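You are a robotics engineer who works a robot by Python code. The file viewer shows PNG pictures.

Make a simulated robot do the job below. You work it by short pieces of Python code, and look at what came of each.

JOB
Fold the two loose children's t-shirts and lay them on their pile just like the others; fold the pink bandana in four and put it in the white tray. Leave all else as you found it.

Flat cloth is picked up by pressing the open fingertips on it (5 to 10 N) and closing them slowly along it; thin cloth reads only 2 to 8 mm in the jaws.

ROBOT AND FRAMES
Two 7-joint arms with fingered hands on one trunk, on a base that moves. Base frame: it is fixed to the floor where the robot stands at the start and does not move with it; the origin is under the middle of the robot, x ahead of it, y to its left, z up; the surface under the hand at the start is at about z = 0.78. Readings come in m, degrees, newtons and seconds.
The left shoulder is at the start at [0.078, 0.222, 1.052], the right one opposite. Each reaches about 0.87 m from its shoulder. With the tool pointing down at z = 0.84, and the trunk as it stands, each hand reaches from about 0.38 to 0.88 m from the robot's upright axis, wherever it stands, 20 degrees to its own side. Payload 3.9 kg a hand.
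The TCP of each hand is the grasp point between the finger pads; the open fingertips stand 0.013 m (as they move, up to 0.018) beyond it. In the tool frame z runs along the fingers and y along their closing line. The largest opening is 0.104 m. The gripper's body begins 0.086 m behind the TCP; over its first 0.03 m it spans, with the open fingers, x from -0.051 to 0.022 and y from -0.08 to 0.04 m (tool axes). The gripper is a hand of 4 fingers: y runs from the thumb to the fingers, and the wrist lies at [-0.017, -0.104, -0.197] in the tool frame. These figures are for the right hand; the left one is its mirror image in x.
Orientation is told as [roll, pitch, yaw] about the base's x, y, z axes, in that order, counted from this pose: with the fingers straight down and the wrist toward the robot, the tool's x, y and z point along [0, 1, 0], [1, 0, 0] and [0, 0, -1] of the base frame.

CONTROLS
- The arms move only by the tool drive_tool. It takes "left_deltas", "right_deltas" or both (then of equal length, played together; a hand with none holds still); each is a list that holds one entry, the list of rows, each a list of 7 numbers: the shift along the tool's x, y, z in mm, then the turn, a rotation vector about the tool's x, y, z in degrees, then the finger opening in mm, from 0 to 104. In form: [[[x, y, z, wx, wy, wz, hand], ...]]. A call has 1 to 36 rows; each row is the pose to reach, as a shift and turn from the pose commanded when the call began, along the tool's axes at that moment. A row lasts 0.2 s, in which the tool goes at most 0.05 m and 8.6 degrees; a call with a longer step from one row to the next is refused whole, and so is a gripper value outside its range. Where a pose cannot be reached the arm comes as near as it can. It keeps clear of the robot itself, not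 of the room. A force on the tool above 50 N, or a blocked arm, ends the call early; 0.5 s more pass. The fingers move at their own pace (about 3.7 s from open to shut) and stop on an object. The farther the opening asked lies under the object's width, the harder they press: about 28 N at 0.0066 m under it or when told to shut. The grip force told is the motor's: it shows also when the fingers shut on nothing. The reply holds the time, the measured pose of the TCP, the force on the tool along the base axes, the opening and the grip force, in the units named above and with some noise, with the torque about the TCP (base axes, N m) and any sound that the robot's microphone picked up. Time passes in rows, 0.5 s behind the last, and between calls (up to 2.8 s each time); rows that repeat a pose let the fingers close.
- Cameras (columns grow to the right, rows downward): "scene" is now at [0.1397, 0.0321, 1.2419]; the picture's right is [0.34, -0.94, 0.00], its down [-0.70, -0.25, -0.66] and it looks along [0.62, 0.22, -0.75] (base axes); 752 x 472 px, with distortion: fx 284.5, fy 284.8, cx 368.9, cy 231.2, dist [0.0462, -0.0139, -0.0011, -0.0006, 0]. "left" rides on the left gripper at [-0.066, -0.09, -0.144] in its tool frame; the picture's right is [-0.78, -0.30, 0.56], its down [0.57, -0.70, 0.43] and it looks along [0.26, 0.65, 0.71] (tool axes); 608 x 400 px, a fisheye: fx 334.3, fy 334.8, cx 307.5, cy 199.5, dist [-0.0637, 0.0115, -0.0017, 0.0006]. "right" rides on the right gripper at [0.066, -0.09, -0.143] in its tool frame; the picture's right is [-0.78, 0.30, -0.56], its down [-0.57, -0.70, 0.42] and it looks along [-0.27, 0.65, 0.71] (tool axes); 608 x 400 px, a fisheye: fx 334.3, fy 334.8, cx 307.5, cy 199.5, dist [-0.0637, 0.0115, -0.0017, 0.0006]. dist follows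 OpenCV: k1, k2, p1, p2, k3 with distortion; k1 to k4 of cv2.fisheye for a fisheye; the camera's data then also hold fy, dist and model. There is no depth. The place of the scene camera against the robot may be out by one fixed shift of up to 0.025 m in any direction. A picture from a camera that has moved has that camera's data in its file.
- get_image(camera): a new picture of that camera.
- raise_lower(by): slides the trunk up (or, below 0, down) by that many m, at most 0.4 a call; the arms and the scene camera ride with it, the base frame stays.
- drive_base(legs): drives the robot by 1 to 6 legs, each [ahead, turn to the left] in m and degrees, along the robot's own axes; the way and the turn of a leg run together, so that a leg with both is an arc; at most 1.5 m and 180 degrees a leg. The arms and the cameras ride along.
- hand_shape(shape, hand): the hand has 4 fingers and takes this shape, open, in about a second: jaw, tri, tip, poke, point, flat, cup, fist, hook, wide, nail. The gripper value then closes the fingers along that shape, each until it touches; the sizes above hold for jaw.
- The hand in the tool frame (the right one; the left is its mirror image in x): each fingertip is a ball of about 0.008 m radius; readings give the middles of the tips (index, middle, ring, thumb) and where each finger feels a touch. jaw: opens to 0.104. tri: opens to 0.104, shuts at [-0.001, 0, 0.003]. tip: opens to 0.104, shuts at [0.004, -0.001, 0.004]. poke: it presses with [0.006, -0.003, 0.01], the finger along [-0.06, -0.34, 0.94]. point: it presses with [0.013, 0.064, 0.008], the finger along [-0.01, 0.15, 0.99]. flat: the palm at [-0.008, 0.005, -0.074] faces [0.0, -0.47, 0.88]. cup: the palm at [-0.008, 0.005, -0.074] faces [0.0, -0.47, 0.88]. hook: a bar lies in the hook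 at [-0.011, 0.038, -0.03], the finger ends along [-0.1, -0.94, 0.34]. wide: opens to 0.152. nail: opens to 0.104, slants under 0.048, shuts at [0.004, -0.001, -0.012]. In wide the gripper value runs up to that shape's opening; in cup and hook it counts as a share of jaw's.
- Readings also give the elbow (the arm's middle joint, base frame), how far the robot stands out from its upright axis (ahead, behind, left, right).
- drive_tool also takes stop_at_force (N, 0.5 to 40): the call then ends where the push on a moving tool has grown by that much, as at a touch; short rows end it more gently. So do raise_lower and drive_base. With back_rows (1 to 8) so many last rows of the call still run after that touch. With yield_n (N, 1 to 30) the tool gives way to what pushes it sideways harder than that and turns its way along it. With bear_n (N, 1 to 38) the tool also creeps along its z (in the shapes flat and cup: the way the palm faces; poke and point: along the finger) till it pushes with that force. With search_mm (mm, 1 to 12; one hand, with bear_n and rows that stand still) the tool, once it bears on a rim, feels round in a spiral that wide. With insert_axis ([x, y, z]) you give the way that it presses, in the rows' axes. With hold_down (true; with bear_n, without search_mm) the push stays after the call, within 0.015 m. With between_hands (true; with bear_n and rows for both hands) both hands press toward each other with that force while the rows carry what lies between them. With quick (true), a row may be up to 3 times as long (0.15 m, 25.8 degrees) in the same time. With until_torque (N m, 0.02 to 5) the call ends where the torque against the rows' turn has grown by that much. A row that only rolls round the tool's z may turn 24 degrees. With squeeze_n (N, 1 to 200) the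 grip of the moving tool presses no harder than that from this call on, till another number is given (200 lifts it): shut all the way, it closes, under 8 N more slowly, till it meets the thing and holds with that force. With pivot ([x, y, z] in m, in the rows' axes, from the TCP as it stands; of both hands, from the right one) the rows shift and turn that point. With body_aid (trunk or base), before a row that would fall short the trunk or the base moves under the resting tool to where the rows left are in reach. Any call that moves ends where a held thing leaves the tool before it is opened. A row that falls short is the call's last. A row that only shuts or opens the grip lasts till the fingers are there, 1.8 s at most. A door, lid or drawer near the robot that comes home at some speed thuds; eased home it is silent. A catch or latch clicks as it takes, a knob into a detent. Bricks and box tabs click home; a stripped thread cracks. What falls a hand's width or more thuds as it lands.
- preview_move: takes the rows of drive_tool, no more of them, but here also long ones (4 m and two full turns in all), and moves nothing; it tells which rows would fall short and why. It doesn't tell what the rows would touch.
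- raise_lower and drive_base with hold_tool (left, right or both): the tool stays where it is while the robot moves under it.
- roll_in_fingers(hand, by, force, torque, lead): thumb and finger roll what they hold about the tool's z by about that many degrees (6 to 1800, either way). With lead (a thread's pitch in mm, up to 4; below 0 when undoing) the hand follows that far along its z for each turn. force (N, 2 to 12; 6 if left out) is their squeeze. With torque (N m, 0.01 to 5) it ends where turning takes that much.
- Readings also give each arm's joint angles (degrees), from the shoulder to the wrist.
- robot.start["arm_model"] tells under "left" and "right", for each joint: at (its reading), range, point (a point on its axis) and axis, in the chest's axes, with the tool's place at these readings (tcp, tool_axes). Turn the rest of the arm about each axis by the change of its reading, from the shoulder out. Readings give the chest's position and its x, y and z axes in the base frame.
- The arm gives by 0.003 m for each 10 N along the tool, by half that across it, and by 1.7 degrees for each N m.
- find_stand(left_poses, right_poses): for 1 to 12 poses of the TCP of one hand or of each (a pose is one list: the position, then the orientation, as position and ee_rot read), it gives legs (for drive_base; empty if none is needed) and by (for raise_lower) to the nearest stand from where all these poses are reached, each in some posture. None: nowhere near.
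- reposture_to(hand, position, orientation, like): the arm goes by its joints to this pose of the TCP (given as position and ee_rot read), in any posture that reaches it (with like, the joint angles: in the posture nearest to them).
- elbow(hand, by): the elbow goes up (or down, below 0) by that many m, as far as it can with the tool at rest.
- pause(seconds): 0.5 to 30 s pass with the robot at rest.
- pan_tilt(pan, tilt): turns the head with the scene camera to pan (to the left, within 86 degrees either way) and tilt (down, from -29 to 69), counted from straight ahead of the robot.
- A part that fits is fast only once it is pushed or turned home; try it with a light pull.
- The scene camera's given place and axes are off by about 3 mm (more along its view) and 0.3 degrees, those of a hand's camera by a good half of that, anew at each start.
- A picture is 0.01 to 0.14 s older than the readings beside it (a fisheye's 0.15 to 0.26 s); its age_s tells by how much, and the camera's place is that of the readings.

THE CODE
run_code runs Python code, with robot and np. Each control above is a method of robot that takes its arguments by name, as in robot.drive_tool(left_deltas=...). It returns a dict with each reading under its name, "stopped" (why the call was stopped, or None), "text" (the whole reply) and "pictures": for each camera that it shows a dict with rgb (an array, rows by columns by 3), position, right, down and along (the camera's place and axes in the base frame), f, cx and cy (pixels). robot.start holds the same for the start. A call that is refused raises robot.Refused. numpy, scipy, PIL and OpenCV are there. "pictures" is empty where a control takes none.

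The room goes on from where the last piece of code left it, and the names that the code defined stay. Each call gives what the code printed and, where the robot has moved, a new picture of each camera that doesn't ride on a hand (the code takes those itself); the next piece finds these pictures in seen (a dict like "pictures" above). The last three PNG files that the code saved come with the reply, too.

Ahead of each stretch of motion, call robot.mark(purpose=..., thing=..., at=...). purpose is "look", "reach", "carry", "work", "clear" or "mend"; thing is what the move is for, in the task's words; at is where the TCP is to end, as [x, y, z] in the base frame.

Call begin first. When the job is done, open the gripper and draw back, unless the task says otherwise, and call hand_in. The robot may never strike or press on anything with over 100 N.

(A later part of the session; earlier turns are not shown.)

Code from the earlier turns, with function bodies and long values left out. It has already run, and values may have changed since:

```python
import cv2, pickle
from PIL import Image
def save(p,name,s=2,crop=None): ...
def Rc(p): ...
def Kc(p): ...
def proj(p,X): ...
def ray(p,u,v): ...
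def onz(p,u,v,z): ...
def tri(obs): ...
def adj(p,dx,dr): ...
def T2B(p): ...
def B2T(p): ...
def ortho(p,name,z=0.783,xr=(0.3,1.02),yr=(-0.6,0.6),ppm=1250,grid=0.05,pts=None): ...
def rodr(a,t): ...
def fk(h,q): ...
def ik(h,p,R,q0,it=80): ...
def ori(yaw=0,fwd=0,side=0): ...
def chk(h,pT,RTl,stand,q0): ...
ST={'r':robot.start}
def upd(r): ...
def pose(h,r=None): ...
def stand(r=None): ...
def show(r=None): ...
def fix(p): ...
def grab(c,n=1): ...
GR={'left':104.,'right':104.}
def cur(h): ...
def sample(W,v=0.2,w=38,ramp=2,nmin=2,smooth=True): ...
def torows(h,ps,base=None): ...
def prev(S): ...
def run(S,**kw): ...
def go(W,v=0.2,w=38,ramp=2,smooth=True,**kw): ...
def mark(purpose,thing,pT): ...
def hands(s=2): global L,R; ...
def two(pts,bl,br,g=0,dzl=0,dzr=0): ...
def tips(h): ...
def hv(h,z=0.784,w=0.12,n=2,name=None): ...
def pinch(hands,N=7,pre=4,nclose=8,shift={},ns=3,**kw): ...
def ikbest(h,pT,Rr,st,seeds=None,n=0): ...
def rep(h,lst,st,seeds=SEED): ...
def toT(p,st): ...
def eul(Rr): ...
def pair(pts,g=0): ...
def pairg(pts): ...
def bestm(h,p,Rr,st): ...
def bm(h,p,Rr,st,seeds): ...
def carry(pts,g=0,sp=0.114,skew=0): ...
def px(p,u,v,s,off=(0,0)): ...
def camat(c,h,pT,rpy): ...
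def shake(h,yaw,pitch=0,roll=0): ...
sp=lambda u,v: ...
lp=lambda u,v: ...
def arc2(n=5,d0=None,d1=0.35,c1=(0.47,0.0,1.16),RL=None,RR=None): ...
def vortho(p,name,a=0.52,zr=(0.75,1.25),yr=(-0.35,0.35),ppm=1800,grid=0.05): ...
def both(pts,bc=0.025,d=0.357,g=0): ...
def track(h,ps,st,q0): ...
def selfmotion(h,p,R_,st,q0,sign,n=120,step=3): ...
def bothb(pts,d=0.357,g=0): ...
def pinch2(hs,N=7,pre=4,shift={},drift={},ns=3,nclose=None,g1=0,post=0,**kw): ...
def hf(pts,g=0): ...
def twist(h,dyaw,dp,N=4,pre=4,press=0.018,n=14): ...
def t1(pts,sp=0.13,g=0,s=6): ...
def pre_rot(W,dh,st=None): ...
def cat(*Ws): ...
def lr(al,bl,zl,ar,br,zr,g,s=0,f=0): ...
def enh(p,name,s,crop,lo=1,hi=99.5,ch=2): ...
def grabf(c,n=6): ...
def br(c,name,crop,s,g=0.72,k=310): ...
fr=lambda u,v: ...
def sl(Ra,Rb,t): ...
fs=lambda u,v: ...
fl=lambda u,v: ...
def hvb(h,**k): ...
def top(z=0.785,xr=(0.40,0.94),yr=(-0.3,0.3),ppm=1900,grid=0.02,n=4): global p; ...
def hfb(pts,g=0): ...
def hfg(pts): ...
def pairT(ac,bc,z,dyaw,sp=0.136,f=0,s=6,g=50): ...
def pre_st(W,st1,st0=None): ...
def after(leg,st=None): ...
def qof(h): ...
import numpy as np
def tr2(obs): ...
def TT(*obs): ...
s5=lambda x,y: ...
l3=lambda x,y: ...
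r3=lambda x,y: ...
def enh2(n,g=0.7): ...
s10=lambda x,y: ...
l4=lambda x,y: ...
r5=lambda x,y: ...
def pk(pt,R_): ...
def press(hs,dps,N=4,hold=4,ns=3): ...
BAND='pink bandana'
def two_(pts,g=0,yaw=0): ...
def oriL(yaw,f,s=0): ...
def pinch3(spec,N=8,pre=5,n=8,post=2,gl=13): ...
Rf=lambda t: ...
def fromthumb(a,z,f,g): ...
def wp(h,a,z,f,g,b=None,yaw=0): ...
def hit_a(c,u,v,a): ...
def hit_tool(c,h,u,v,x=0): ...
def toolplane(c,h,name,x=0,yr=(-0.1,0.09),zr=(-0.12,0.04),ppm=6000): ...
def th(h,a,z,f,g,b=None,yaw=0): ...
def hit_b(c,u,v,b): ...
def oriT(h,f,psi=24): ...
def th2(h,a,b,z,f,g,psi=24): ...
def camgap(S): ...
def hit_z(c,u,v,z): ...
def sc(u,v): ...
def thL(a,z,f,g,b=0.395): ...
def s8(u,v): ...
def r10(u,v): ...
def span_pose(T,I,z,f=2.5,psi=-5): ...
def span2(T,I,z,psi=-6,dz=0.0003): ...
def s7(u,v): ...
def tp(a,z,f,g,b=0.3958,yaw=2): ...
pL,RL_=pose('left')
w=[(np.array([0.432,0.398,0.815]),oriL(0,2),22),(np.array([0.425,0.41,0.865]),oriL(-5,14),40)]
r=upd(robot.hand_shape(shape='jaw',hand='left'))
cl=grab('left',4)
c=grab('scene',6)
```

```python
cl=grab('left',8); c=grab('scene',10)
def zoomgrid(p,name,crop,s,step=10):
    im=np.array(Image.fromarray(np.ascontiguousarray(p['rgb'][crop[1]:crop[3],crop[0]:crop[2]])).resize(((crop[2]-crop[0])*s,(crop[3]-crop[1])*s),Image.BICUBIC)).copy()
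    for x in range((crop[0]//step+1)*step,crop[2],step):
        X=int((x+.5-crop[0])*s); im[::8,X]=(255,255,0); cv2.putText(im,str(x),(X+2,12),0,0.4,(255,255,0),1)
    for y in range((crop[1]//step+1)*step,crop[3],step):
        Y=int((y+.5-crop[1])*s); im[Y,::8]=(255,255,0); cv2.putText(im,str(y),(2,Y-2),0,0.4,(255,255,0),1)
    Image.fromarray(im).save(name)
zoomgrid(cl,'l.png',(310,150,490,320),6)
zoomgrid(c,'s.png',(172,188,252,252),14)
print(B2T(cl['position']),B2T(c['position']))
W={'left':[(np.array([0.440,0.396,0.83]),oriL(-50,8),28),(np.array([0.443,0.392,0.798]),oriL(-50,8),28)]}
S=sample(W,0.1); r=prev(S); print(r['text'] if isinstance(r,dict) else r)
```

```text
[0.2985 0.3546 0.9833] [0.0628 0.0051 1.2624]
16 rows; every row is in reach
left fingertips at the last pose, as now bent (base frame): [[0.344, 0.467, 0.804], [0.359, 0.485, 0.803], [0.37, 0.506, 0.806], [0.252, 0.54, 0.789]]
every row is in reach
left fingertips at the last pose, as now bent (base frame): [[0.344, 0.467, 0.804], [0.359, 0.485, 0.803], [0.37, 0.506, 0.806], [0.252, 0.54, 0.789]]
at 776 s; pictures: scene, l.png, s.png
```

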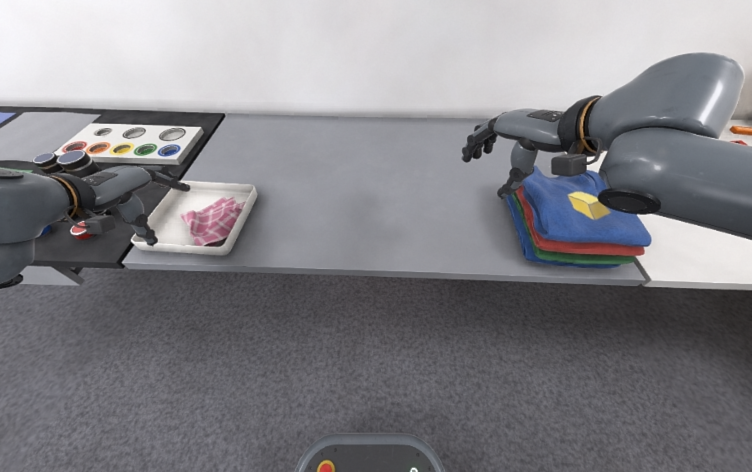

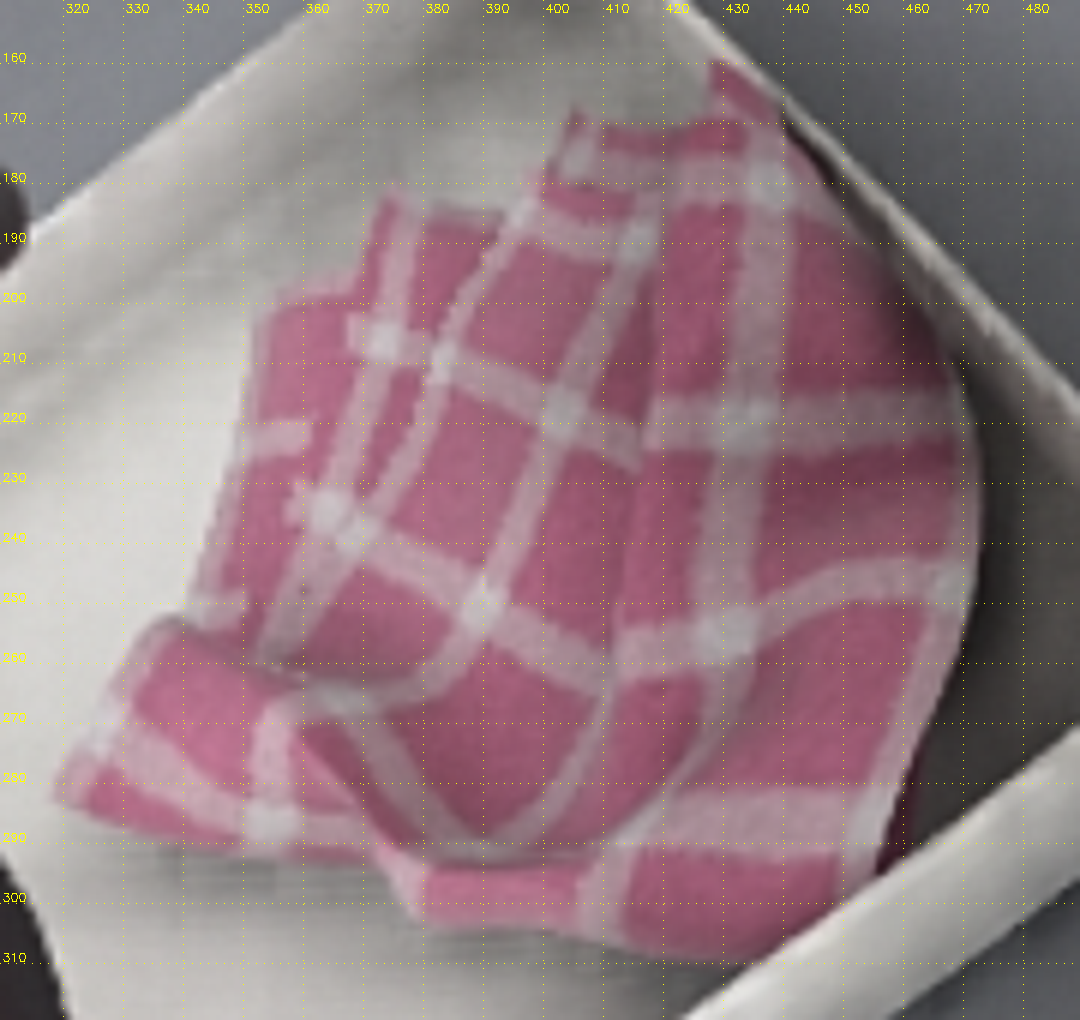

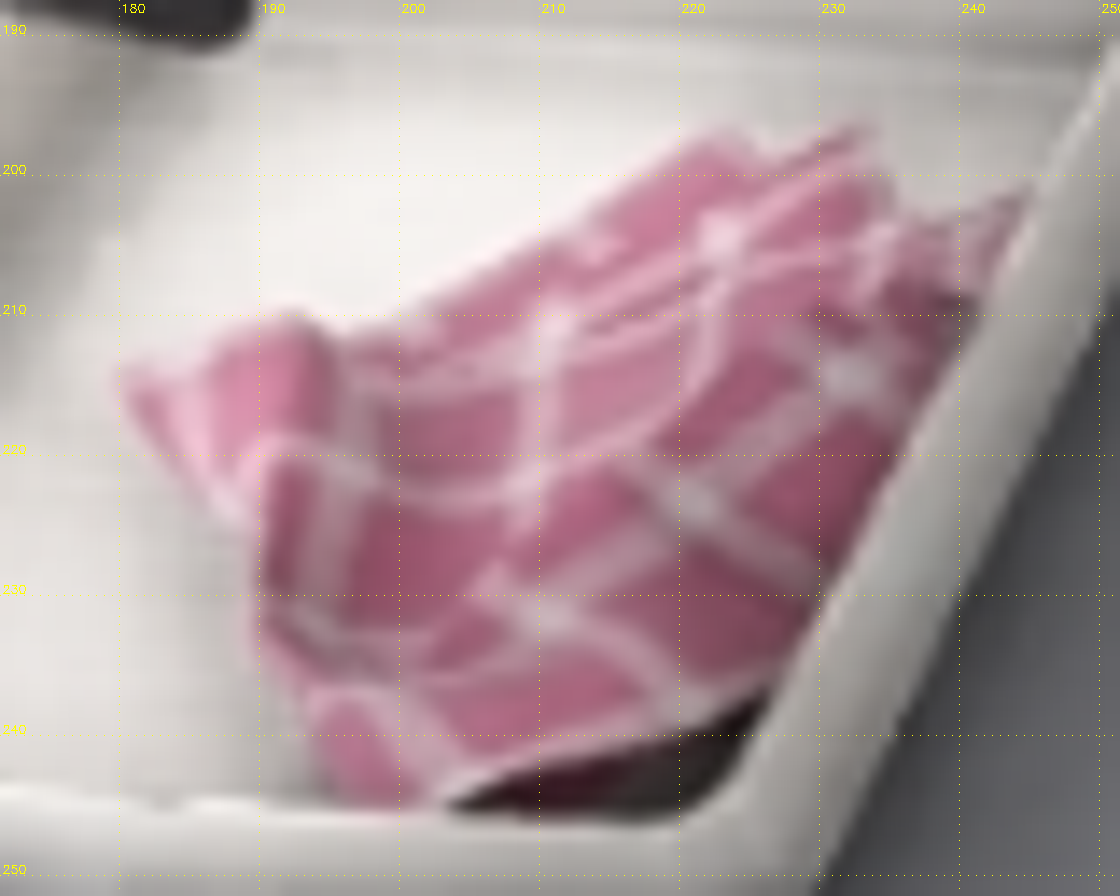

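```python
P={'i4j1':((355,287),(188,223.5)),'top j1':((356,268),(191,219)),'i3j1':((365,266),(196.5,221)),'i3j2':((388,292),(194,232)),'top j2':((374,294),(190,232)),'i3j3':((418,286),(198,237)),
'i2j3':((430.5,256),(210.5,231.5)),'i1j3':((433,220),(221,223)),'i0j3':((436,180),(232,214.5)),'i2j1':((390,250),(209.5,222)),'i3j4':((452,287),(204,243)),'i2j4':((467,247),(220,238)),'leftend':((319,281),(180,214.5)),'L3corner':((354,201),(222,197.5)),'L2corner':((374,181),(233,196.5)),'L2 i1':((374,207),(223,204.5)),'L1corner':((405,167),(245,201))}
for k,(u,v) in P.items():
    try: print(k,TT((cl,*u),(c,*v)))
    except Exception as e:
        print(k,TT((cl,u),(c,v)))
```

```text
i4j1 (array([0.46 , 0.418, 0.789]), [0.0017, 0.0017])
top j1 (array([0.464, 0.407, 0.801]), [0.0009, 0.0009])
i3j1 (array([0.469, 0.403, 0.79 ]), [0.0003, 0.0003])
i3j2 (array([0.439, 0.397, 0.787]), [0.0015, 0.0015])
top j2 (array([0.443, 0.408, 0.786]), [0.001, 0.001])
i3j3 (array([0.42 , 0.375, 0.797]), [0.0003, 0.0003])
i2j3 (array([0.436, 0.357, 0.795]), [0.0012, 0.0012])
i1j3 (array([0.456, 0.34 , 0.8  ]), [0.0012, 0.0012])
i0j3 (array([0.475, 0.32 , 0.81 ]), [0.0, 0.0])
i2j1 (array([0.475, 0.381, 0.781]), [0.0006, 0.0006])
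i3j4 (array([0.404, 0.357, 0.797]), [0.0012, 0.0012])
i2j4 (array([0.423, 0.333, 0.792]), [0.0002, 0.0002])
leftend (array([0.482, 0.443, 0.794]), [0.0008, 0.0008])
L3corner (array([0.559, 0.386, 0.777]), [0.0004, 0.0004])
L2corner (array([0.56 , 0.358, 0.781]), [0.0007, 0.0007])
L2 i1 (array([0.532, 0.373, 0.779]), [0.0013, 0.0013])
L1corner (array([0.547, 0.326, 0.779]), [0.0004, 0.0004])
at 776 s; pictures: none, as the robot has not moved
```

```python
YW=-52; uu=np.array([np.cos(np.radians(YW)),np.sin(np.radians(YW)),0])
pa=np.array([0.4435,0.398,0.822])
W={'left':[(np.array([0.438,0.402,0.855]),oriL(-42,6),36),(pa,oriL(YW,4),26)]}
S=sample(W,0.1); r=prev(S)
if 'every row' in r['text']:
    mark('mend',BAND,pa); r=run(S); show(); print(np.round(tips('left'),4))
    cl=grab('left',1); cl=grab('left',4); save(cl,'l.png',2)
    ortho(cl,'o.png',z=0.792,xr=(0.38,0.60),yr=(0.29,0.51),ppm=4200,grid=0.02,pts=tips('left'))
    c=grab('scene',4); save(c,'s.png',7,(125,160,265,260))
```

```text
15 rows; every row is in reach
left fingertips at the last pose, as now bent (base frame): [[0.341, 0.471, 0.824], [0.357, 0.489, 0.823], [0.369, 0.509, 0.826], [0.251, 0.547, 0.817]]
t 781.6 stopped None stand [-0.077  0.001  2.1    1.084]
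  left [0.4443 0.397  0.8224] rpy [ -0.2  -4.2 -52.2] F [ 0.4  0.5 -0.3] w 0.0262 gf 0.0 q [-62. 138.  14.  89.  22.  42.  66.]
  right [ 0.4512 -0.1713  0.9647] rpy [ -0.3 -13.6  29.8] F [-1.  -0.2  0. ] w 0.0678 gf 0.0 q [ 24.  97. -22. 140.  65. -42.  42.]
   left joints allow a turn about the tool's z of [20.0, -140.0]
[[0.45   0.3773 0.8209]
 [0.4656 0.3886 0.8204]
 [0.4817 0.3997 0.8244]
 [0.4328 0.4121 0.8182]]
at 782 s; pictures: scene, l.png, o.png, s.png
```

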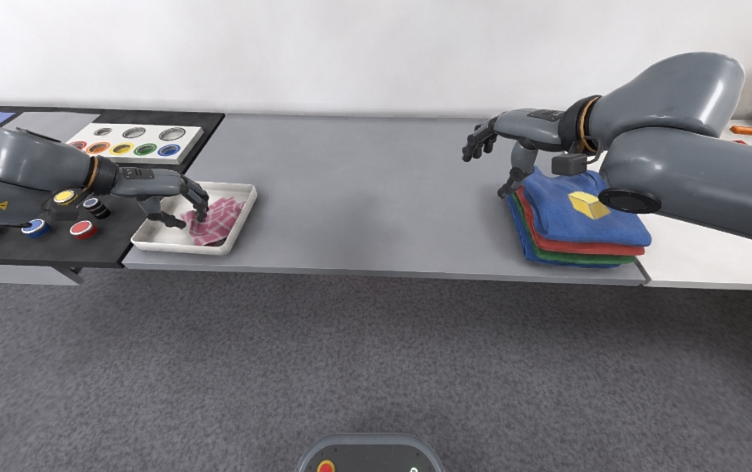

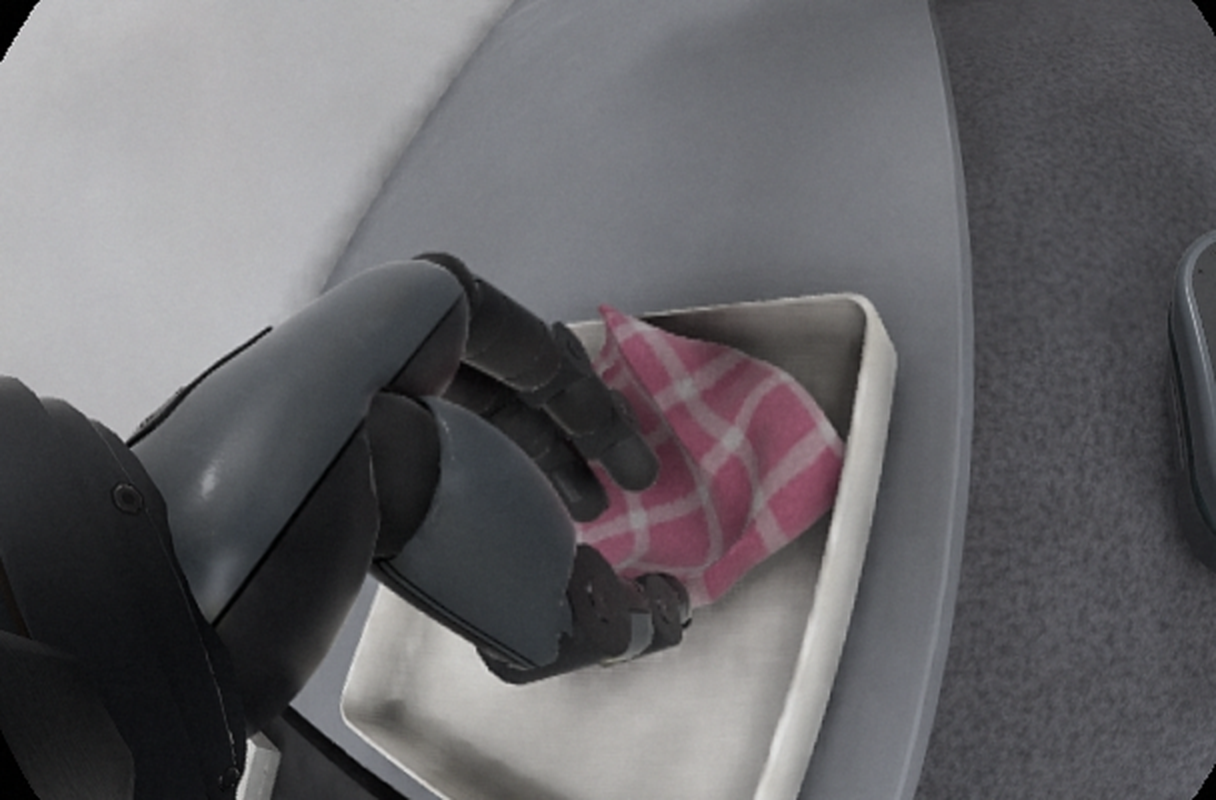

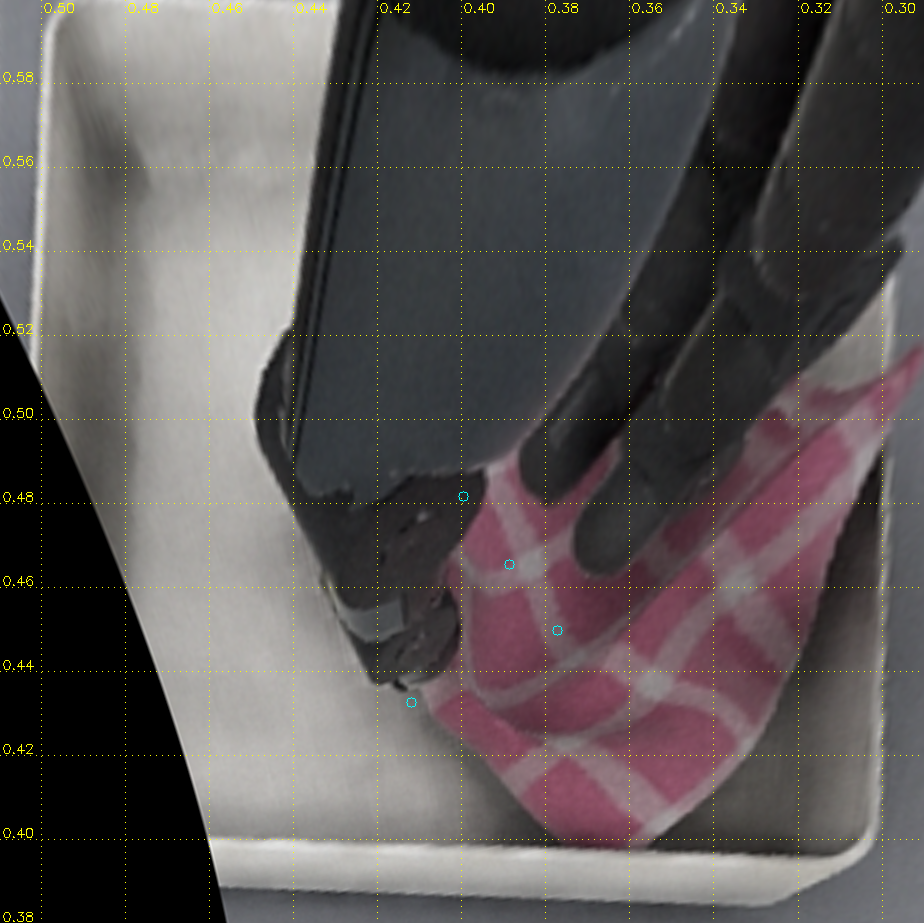

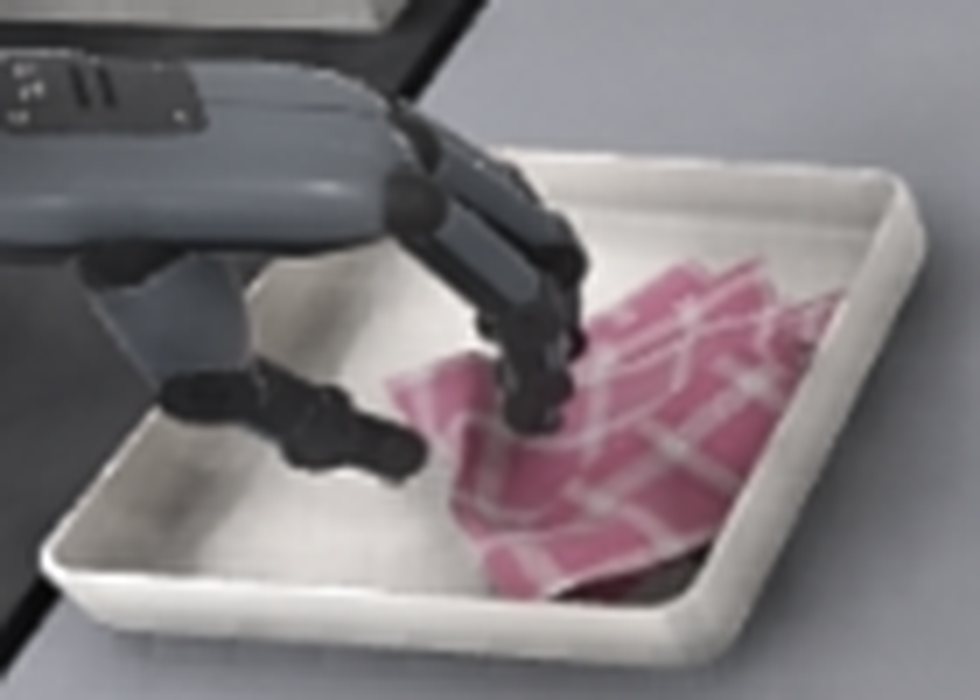

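```python
pb=np.array([0.4374,0.3992,0.7995])
mark('mend',BAND,pb+0.0125*uu)
r=go({'left':[(np.array([0.438,0.399,0.812]),oriL(YW,4),26),(pb,oriL(YW,4),26)]},v=0.05); show(); print(np.round(tips('left'),4))
cl=grab('left',3); save(cl,'l0.png',3,(200,110,500,380))
r=pinch3({'left':(pb,lambda t: oriL(YW,4+5*t),0.0125*uu,26)},N=4,pre=3,n=4,post=2,gl=13); show(); print(np.round(tips('left'),4))
cl=grab('left',1); cl=grab('left',3); save(cl,'l.png',3,(200,110,500,380))
c=grab('scene',4); save(c,'s.png',7,(125,160,265,260))
```

```text
t 782.9 stopped None stand [-0.077  0.001  2.1    1.084]
  left [0.4367 0.3996 0.7989] rpy [  0.1  -3.8 -52.2] F [ 0.4  0.6 -0.7] w 0.0269 gf 0.1 q [-66. 138.  16.  90.  24.  40.  62.]
  right [ 0.4512 -0.1713  0.9647] rpy [ -0.3 -13.6  29.8] F [-0.9 -0.2  0. ] w 0.0678 gf 0.1 q [ 24.  97. -22. 140.  65. -42.  42.]
   left joints allow a turn about the tool's z of [10.0, -140.0]
[[0.443  0.3773 0.7966]
 [0.4588 0.3893 0.7965]
 [0.4741 0.4023 0.8009]
 [0.4234 0.4179 0.7937]]
t 786.4 stopped None stand [-0.078  0.     2.1    1.084]
  left [0.4454 0.3889 0.7951] rpy [  0.2  -9.3 -51.8] F [-0.3  0.9  4.3] w 0.0077 gf 28.0 q [-67. 140.  15.  91.  38.  41.  51.]
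  right [ 0.4506 -0.1717  0.965 ] rpy [ -0.3 -13.6  29.8] F [-0.8 -0.3  0. ] w 0.0678 gf 0.0 q [ 24.  97. -22. 140.  65. -42.  42.]
   left_mean force [-0.64, 0.87, 3.83]
   right_mean force [-0.87, -0.43, 0.08]
   left joints allow a turn about the tool's z of [0.0, -30.0]
[[0.4466 0.3745 0.794 ]
 [0.4621 0.3857 0.794 ]
 [0.4743 0.4004 0.7971]
 [0.4427 0.3904 0.7946]]
at 786 s; pictures: scene, l0.png, l.png, s.png
```

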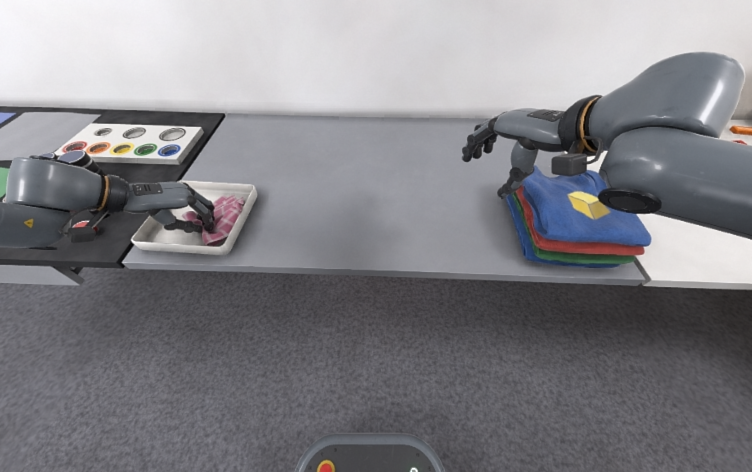

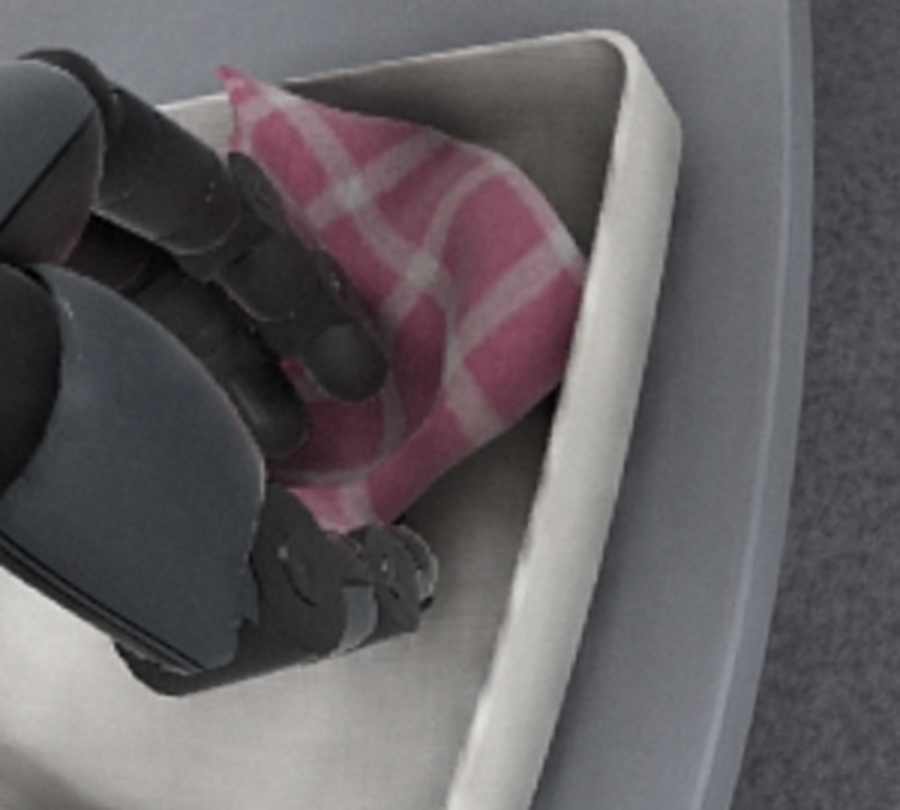

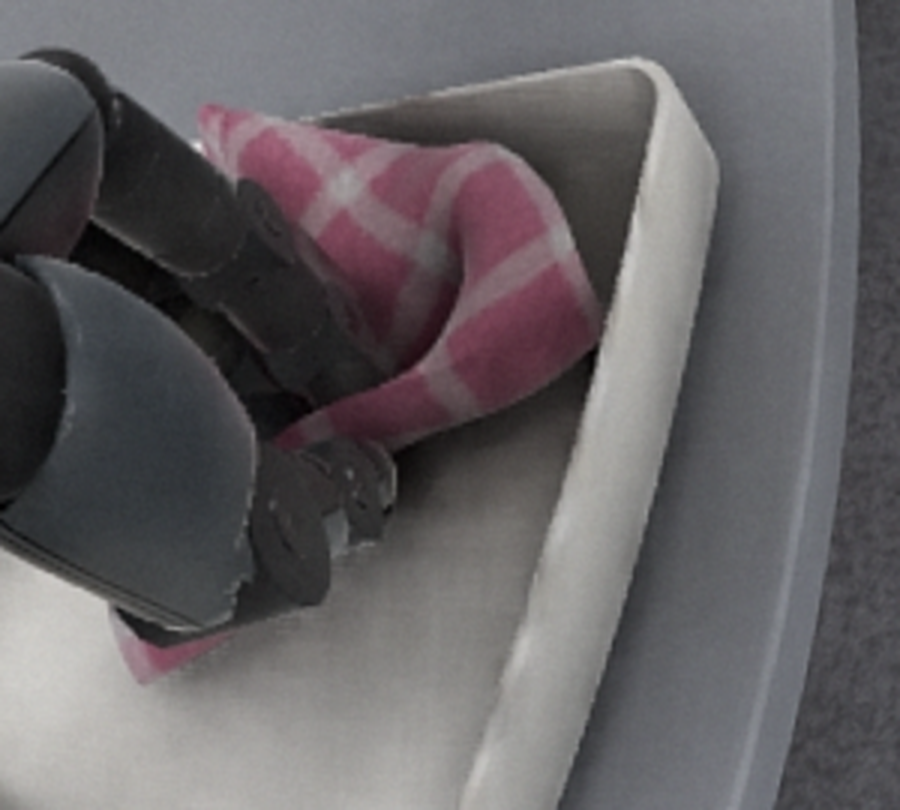

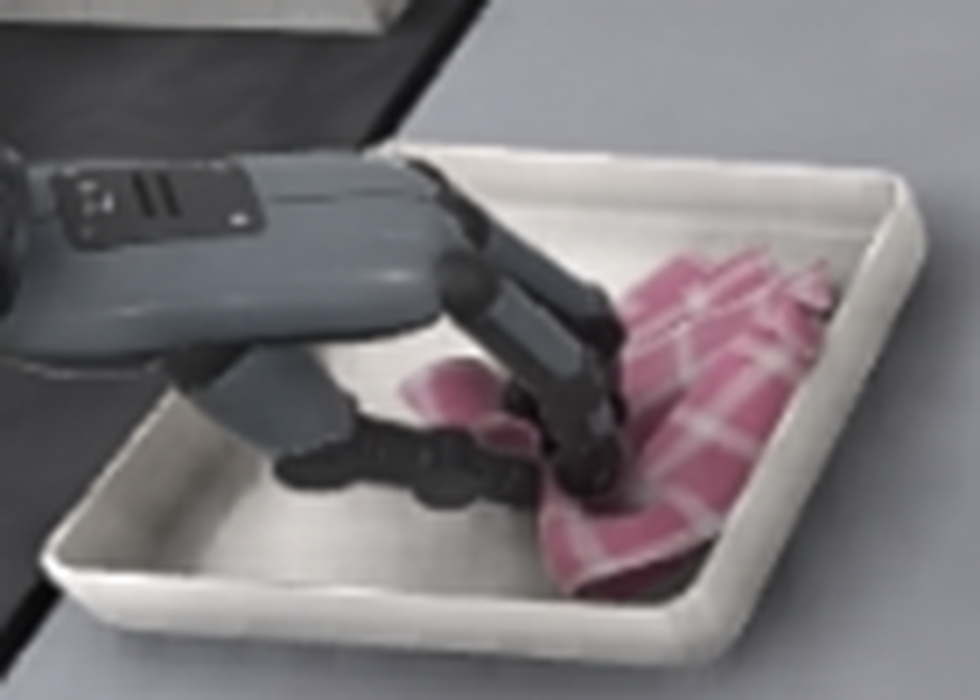

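```python
W={'left':[(np.array([0.452,0.388,0.825]),oriL(-42,11),0),(np.array([0.478,0.390,0.875]),oriL(-20,14),0),(np.array([0.505,0.395,0.935]),oriL(0,16),0)]}
S=sample(W,0.08); r=prev(S)
if 'every row' in r['text']:
    mark('mend',BAND,W['left'][-1][0]); r=run(S); show(); print(np.round(tips('left'),4))
    cl=grab('left',2); cl=grab('left',3); save(cl,'l.png',2)
    c=grab('scene',4); save(c,'s.png',6,(110,100,280,260))
    cr=grab('right',4); save(cr,'r.png',2)
```

```text
11 rows; every row is in reach
left fingertips at the last pose, as now bent (base frame): [[0.375, 0.526, 0.933], [0.37, 0.545, 0.932], [0.359, 0.561, 0.935], [0.358, 0.528, 0.932]]
t 789.0 stopped None stand [-0.077  0.001  2.1    1.084]
  left [0.5052 0.3951 0.9325] rpy [  0.1 -15.9  -0.1] F [ 0.5  0.6 -0.9] w 0.0048 gf 28.1 q [-39. 120.  20. 116.  44. -20.  75.]
  right [ 0.4512 -0.1713  0.9646] rpy [ -0.3 -13.6  29.8] F [-1.1 -0.3  0. ] w 0.0678 gf 0.0 q [ 24.  97. -22. 140.  64. -42.  42.]
   left joints allow a turn about the tool's z of [20.0, -110.0]
[[0.5162 0.3868 0.9316]
 [0.5178 0.4063 0.9324]
 [0.5104 0.4253 0.934 ]
 [0.5008 0.3955 0.931 ]]
at 791 s; pictures: scene, l.png, s.png, r.png
```

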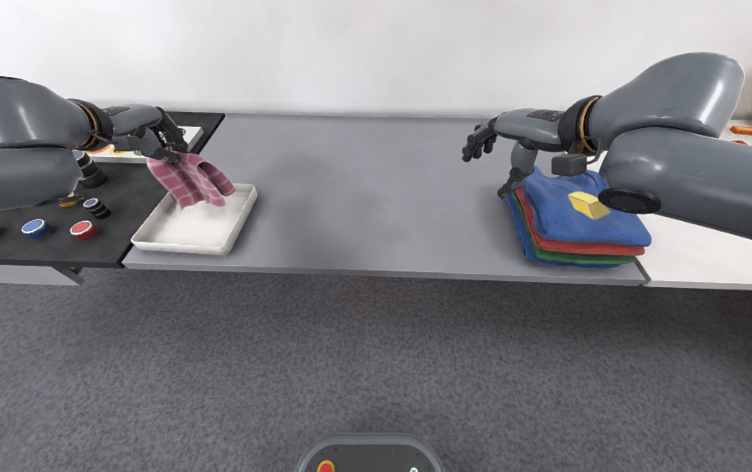

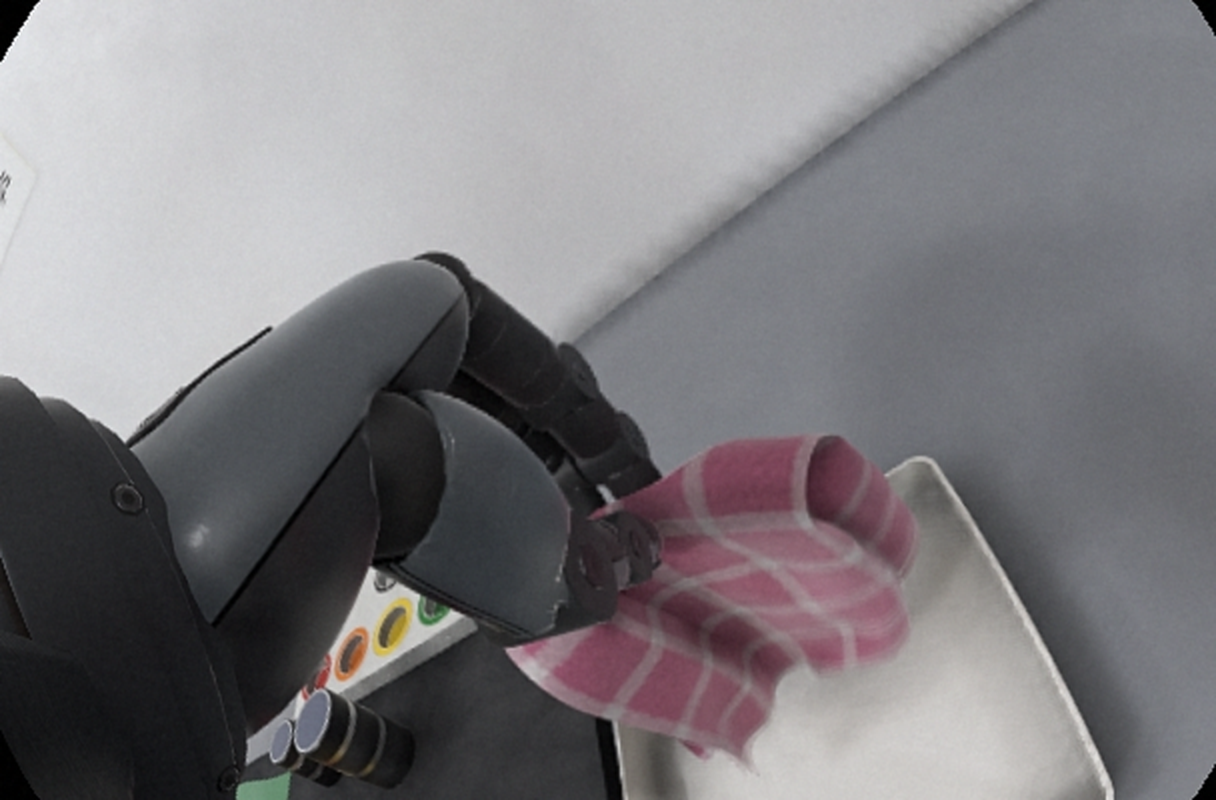

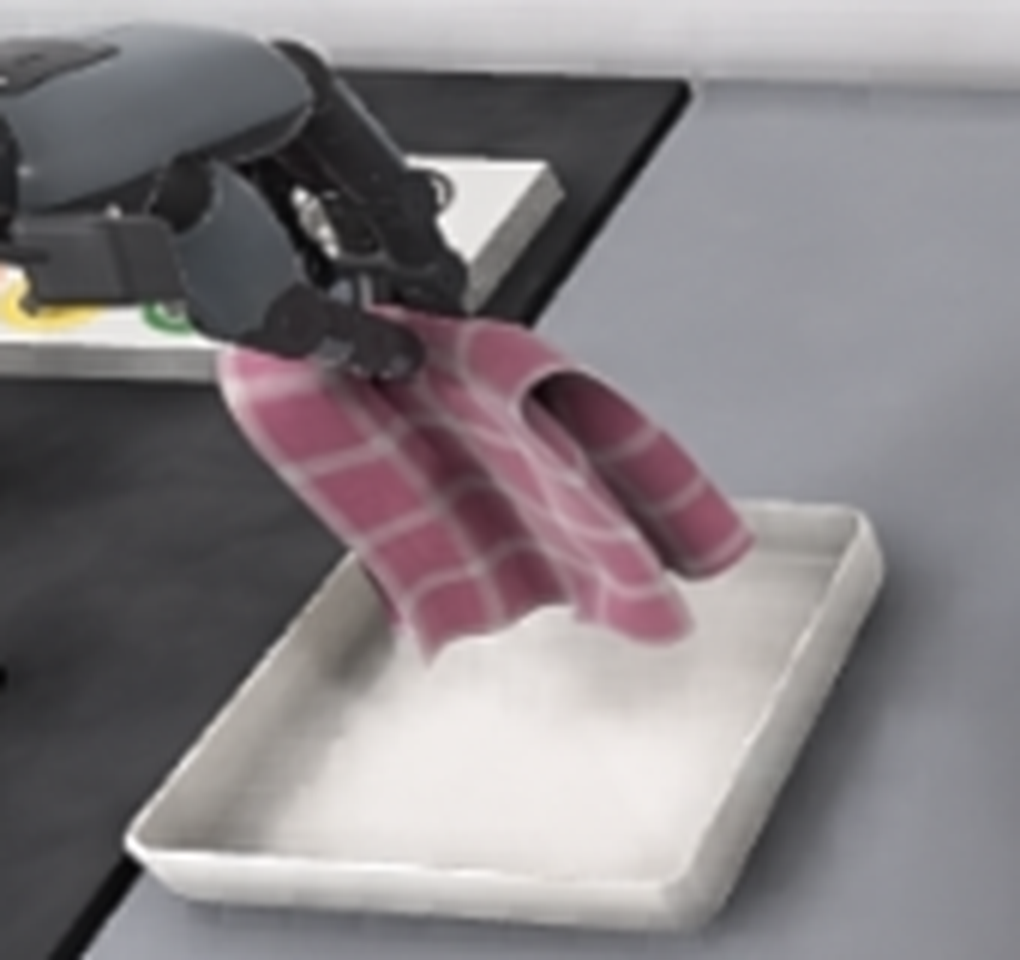

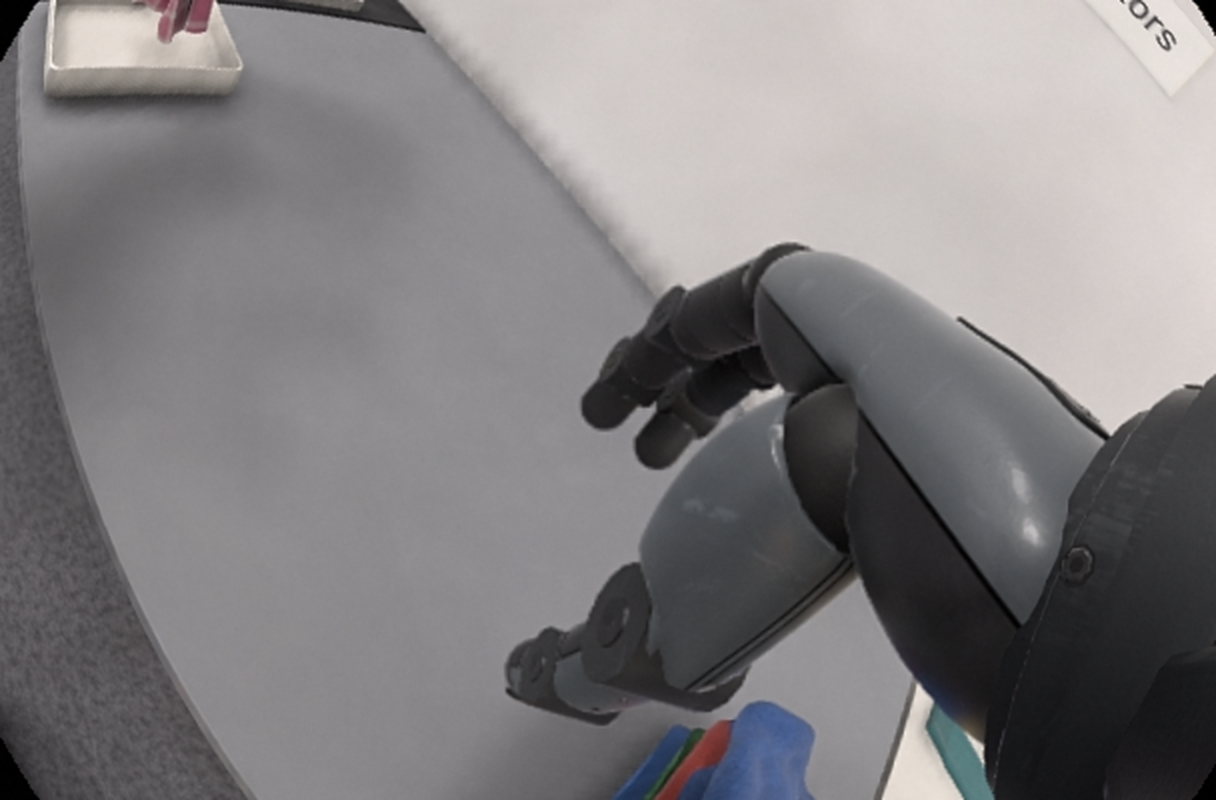

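```python
cl=grab('left',6); c=grab('scene',8); cr=grab('right',8)
zoomgrid(cl,'l.png',(240,200,470,400),5)
zoomgrid(c,'s.png',(138,140,246,218),10)
zoomgrid(cr,'r.png',(50,0,130,50),12)
```

```text
at 791 s; pictures: l.png, s.png, r.png
```

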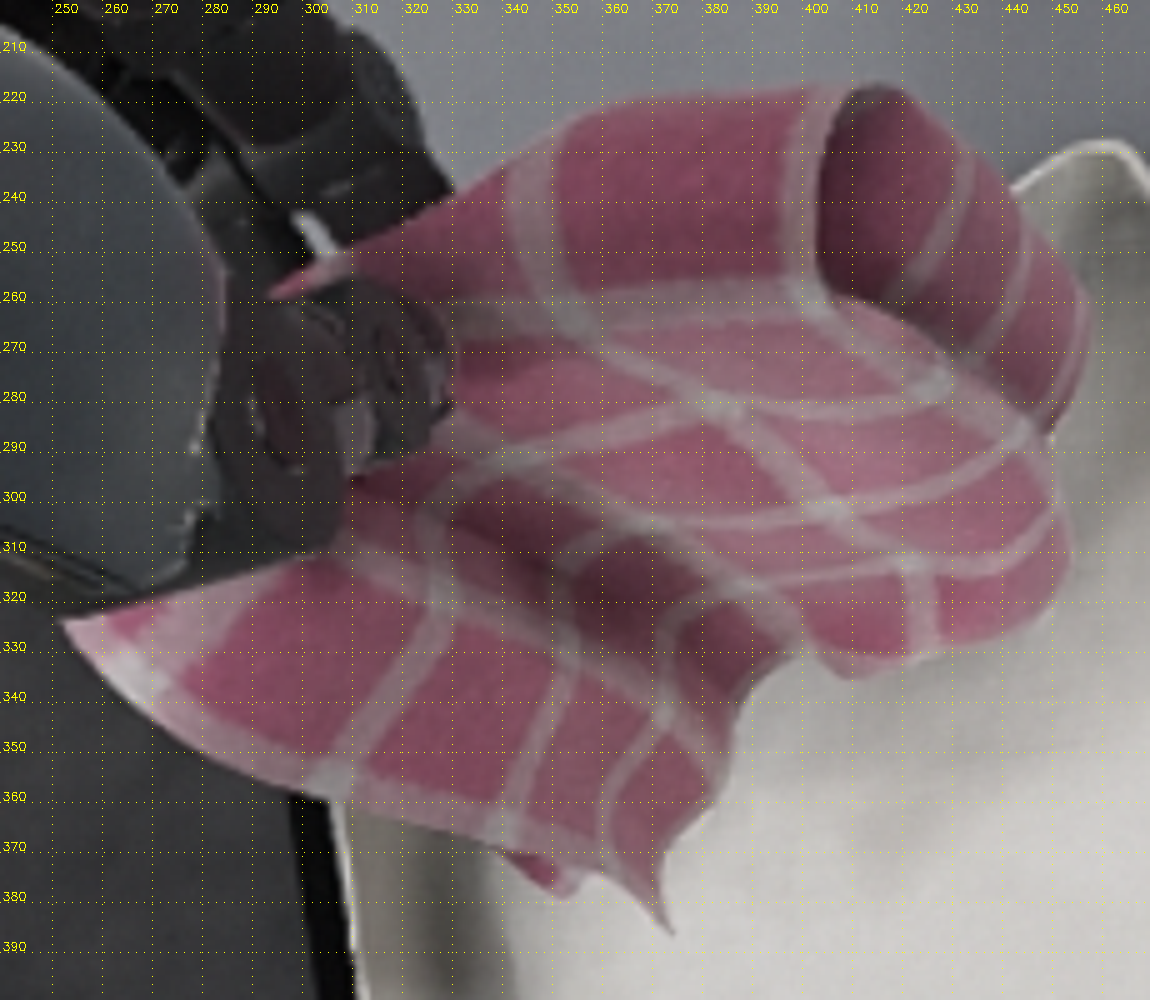

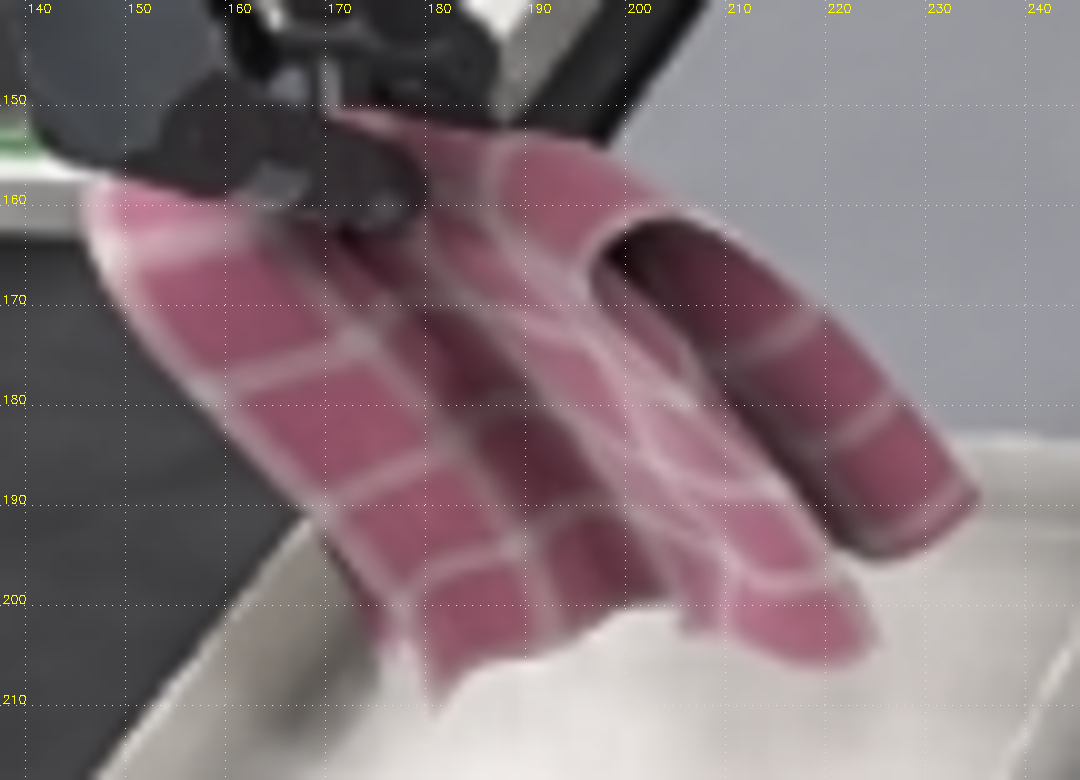

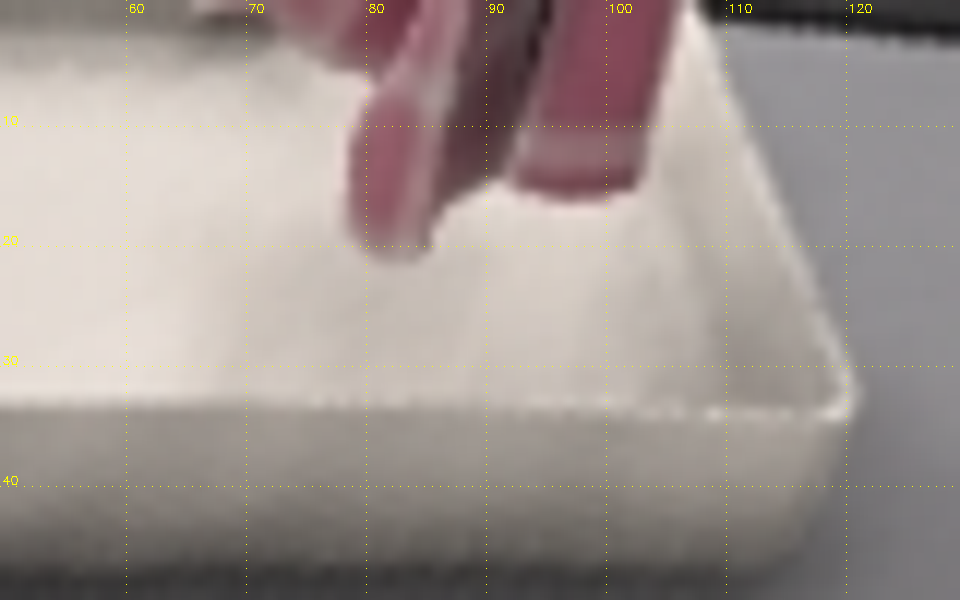

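```python
def T_(*o): 
    try: return TT(*[(a,*b) for a,b in o])
    except Exception: return TT(*o)
print('low R',T_((c,(224.5,203)),(cr,(84.5,20))),T_((cl,(453,313)),(c,(224.5,203))))
print('top R',T_((c,(235,189)),(cr,(100,16))),T_((cl,(457,262)),(c,(234,188))))
print('low L corner',T_((cl,(374,386)),(c,(181,211))))
print('top L corner',T_((cl,(352,379)),(c,(175.5,207))))
print('low j3',T_((cl,(425,331)),(c,(210,203.5))))
print('low j2',T_((cl,(398,329)),(c,(204,200))))
print('low j1',T_((cl,(383,357)),(c,(193,204))))
print('loop R i4',T_((cl,(400,260)),(c,(195.5,168))),'loop L i4',T_((cl,(266,333)),(c,(149,165))))
print('i5 j0',T_((cl,(306,355)),(c,(160,179))),'i6 j0',T_((cl,(340,365)),(c,(170,190))),'i7 j0',T_((cl,(360,372)),(c,(177.5,199))))
print('i5 j1',T_((cl,(327,319)),(c,(174,173.5))),'i5 j3',T_((cl,(384,280)),(c,(194,173))))
```

```text
low R (array([0.497, 0.339, 0.822]), [0.0008, 0.0008]) (array([0.504, 0.35 , 0.81 ]), [0.0041, 0.0041])
top R (array([0.515, 0.314, 0.845]), [0.0009, 0.0009]) (array([0.528, 0.327, 0.833]), [0.0037, 0.0037])
low L corner (array([0.476, 0.43 , 0.812]), [0.0019, 0.0019])
top L corner (array([0.492, 0.451, 0.808]), [0.0007, 0.0007])
low j3 (array([0.499, 0.376, 0.814]), [0.0018, 0.0018])
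low j2 (array([0.516, 0.398, 0.808]), [0.0008, 0.0008])
low j1 (array([0.499, 0.416, 0.81 ]), [0.0027, 0.0027])
loop R i4 (array([0.488, 0.352, 0.919]), [0.0014, 0.0014]) loop L i4 (array([0.489, 0.439, 0.922]), [0.0017, 0.0017])
i5 j0 (array([0.481, 0.431, 0.895]), [0.0028, 0.0028]) i6 j0 (array([0.477, 0.423, 0.871]), [0.0026, 0.0026]) i7 j0 (array([0.479, 0.423, 0.845]), [0.0028, 0.0028])
i5 j1 (array([0.5  , 0.414, 0.893]), [0.0023, 0.0023]) i5 j3 (array([0.498, 0.369, 0.899]), [0.0011, 0.0011])
at 791 s; pictures: none, as the robot has not moved
```

```python
B_=0.402
wp=[(0.55,0.945,18),(0.605,0.942,19),(0.614,0.922,20),(0.585,0.910,22),(0.545,0.897,24),(0.50,0.868,25),(0.466,0.836,22),(0.447,0.812,16)]
W={'left':[(np.array([a,B_,z]),oriL(0,f),0) for a,z,f in wp]}
S=sample(W,0.075); r=prev(S)
if 'every row' in r['text']:
    mark('carry',BAND,W['left'][-1][0]); r=run(S); show(); print(np.round(tips('left'),4))
    cl=grab('left',2); cl=grab('left',4); save(cl,'l.png',2)
    ortho(cl,'o.png',z=0.787,xr=(0.38,0.60),yr=(0.29,0.51),ppm=4200,grid=0.02,pts=tips('left'))
    c=grab('scene',6); save(c,'s.png',7,(125,160,265,260))
```

```text
24 rows; left hand would fall short: row 9, 10, 11, 12 (row 9: joint 1 at its end (1 is at the shoulder); short by 0.004 m and 0.0 degrees; another posture of the arm reaches the last pose; with body_aid the robot looks for a place from which the rows are in reach)
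left fingertips at the last pose, as now bent (base frame): [[0.316, 0.515, 0.811], [0.312, 0.533, 0.812], [0.298, 0.549, 0.814], [0.299, 0.518, 0.811]]
at 791 s; pictures: scene
```

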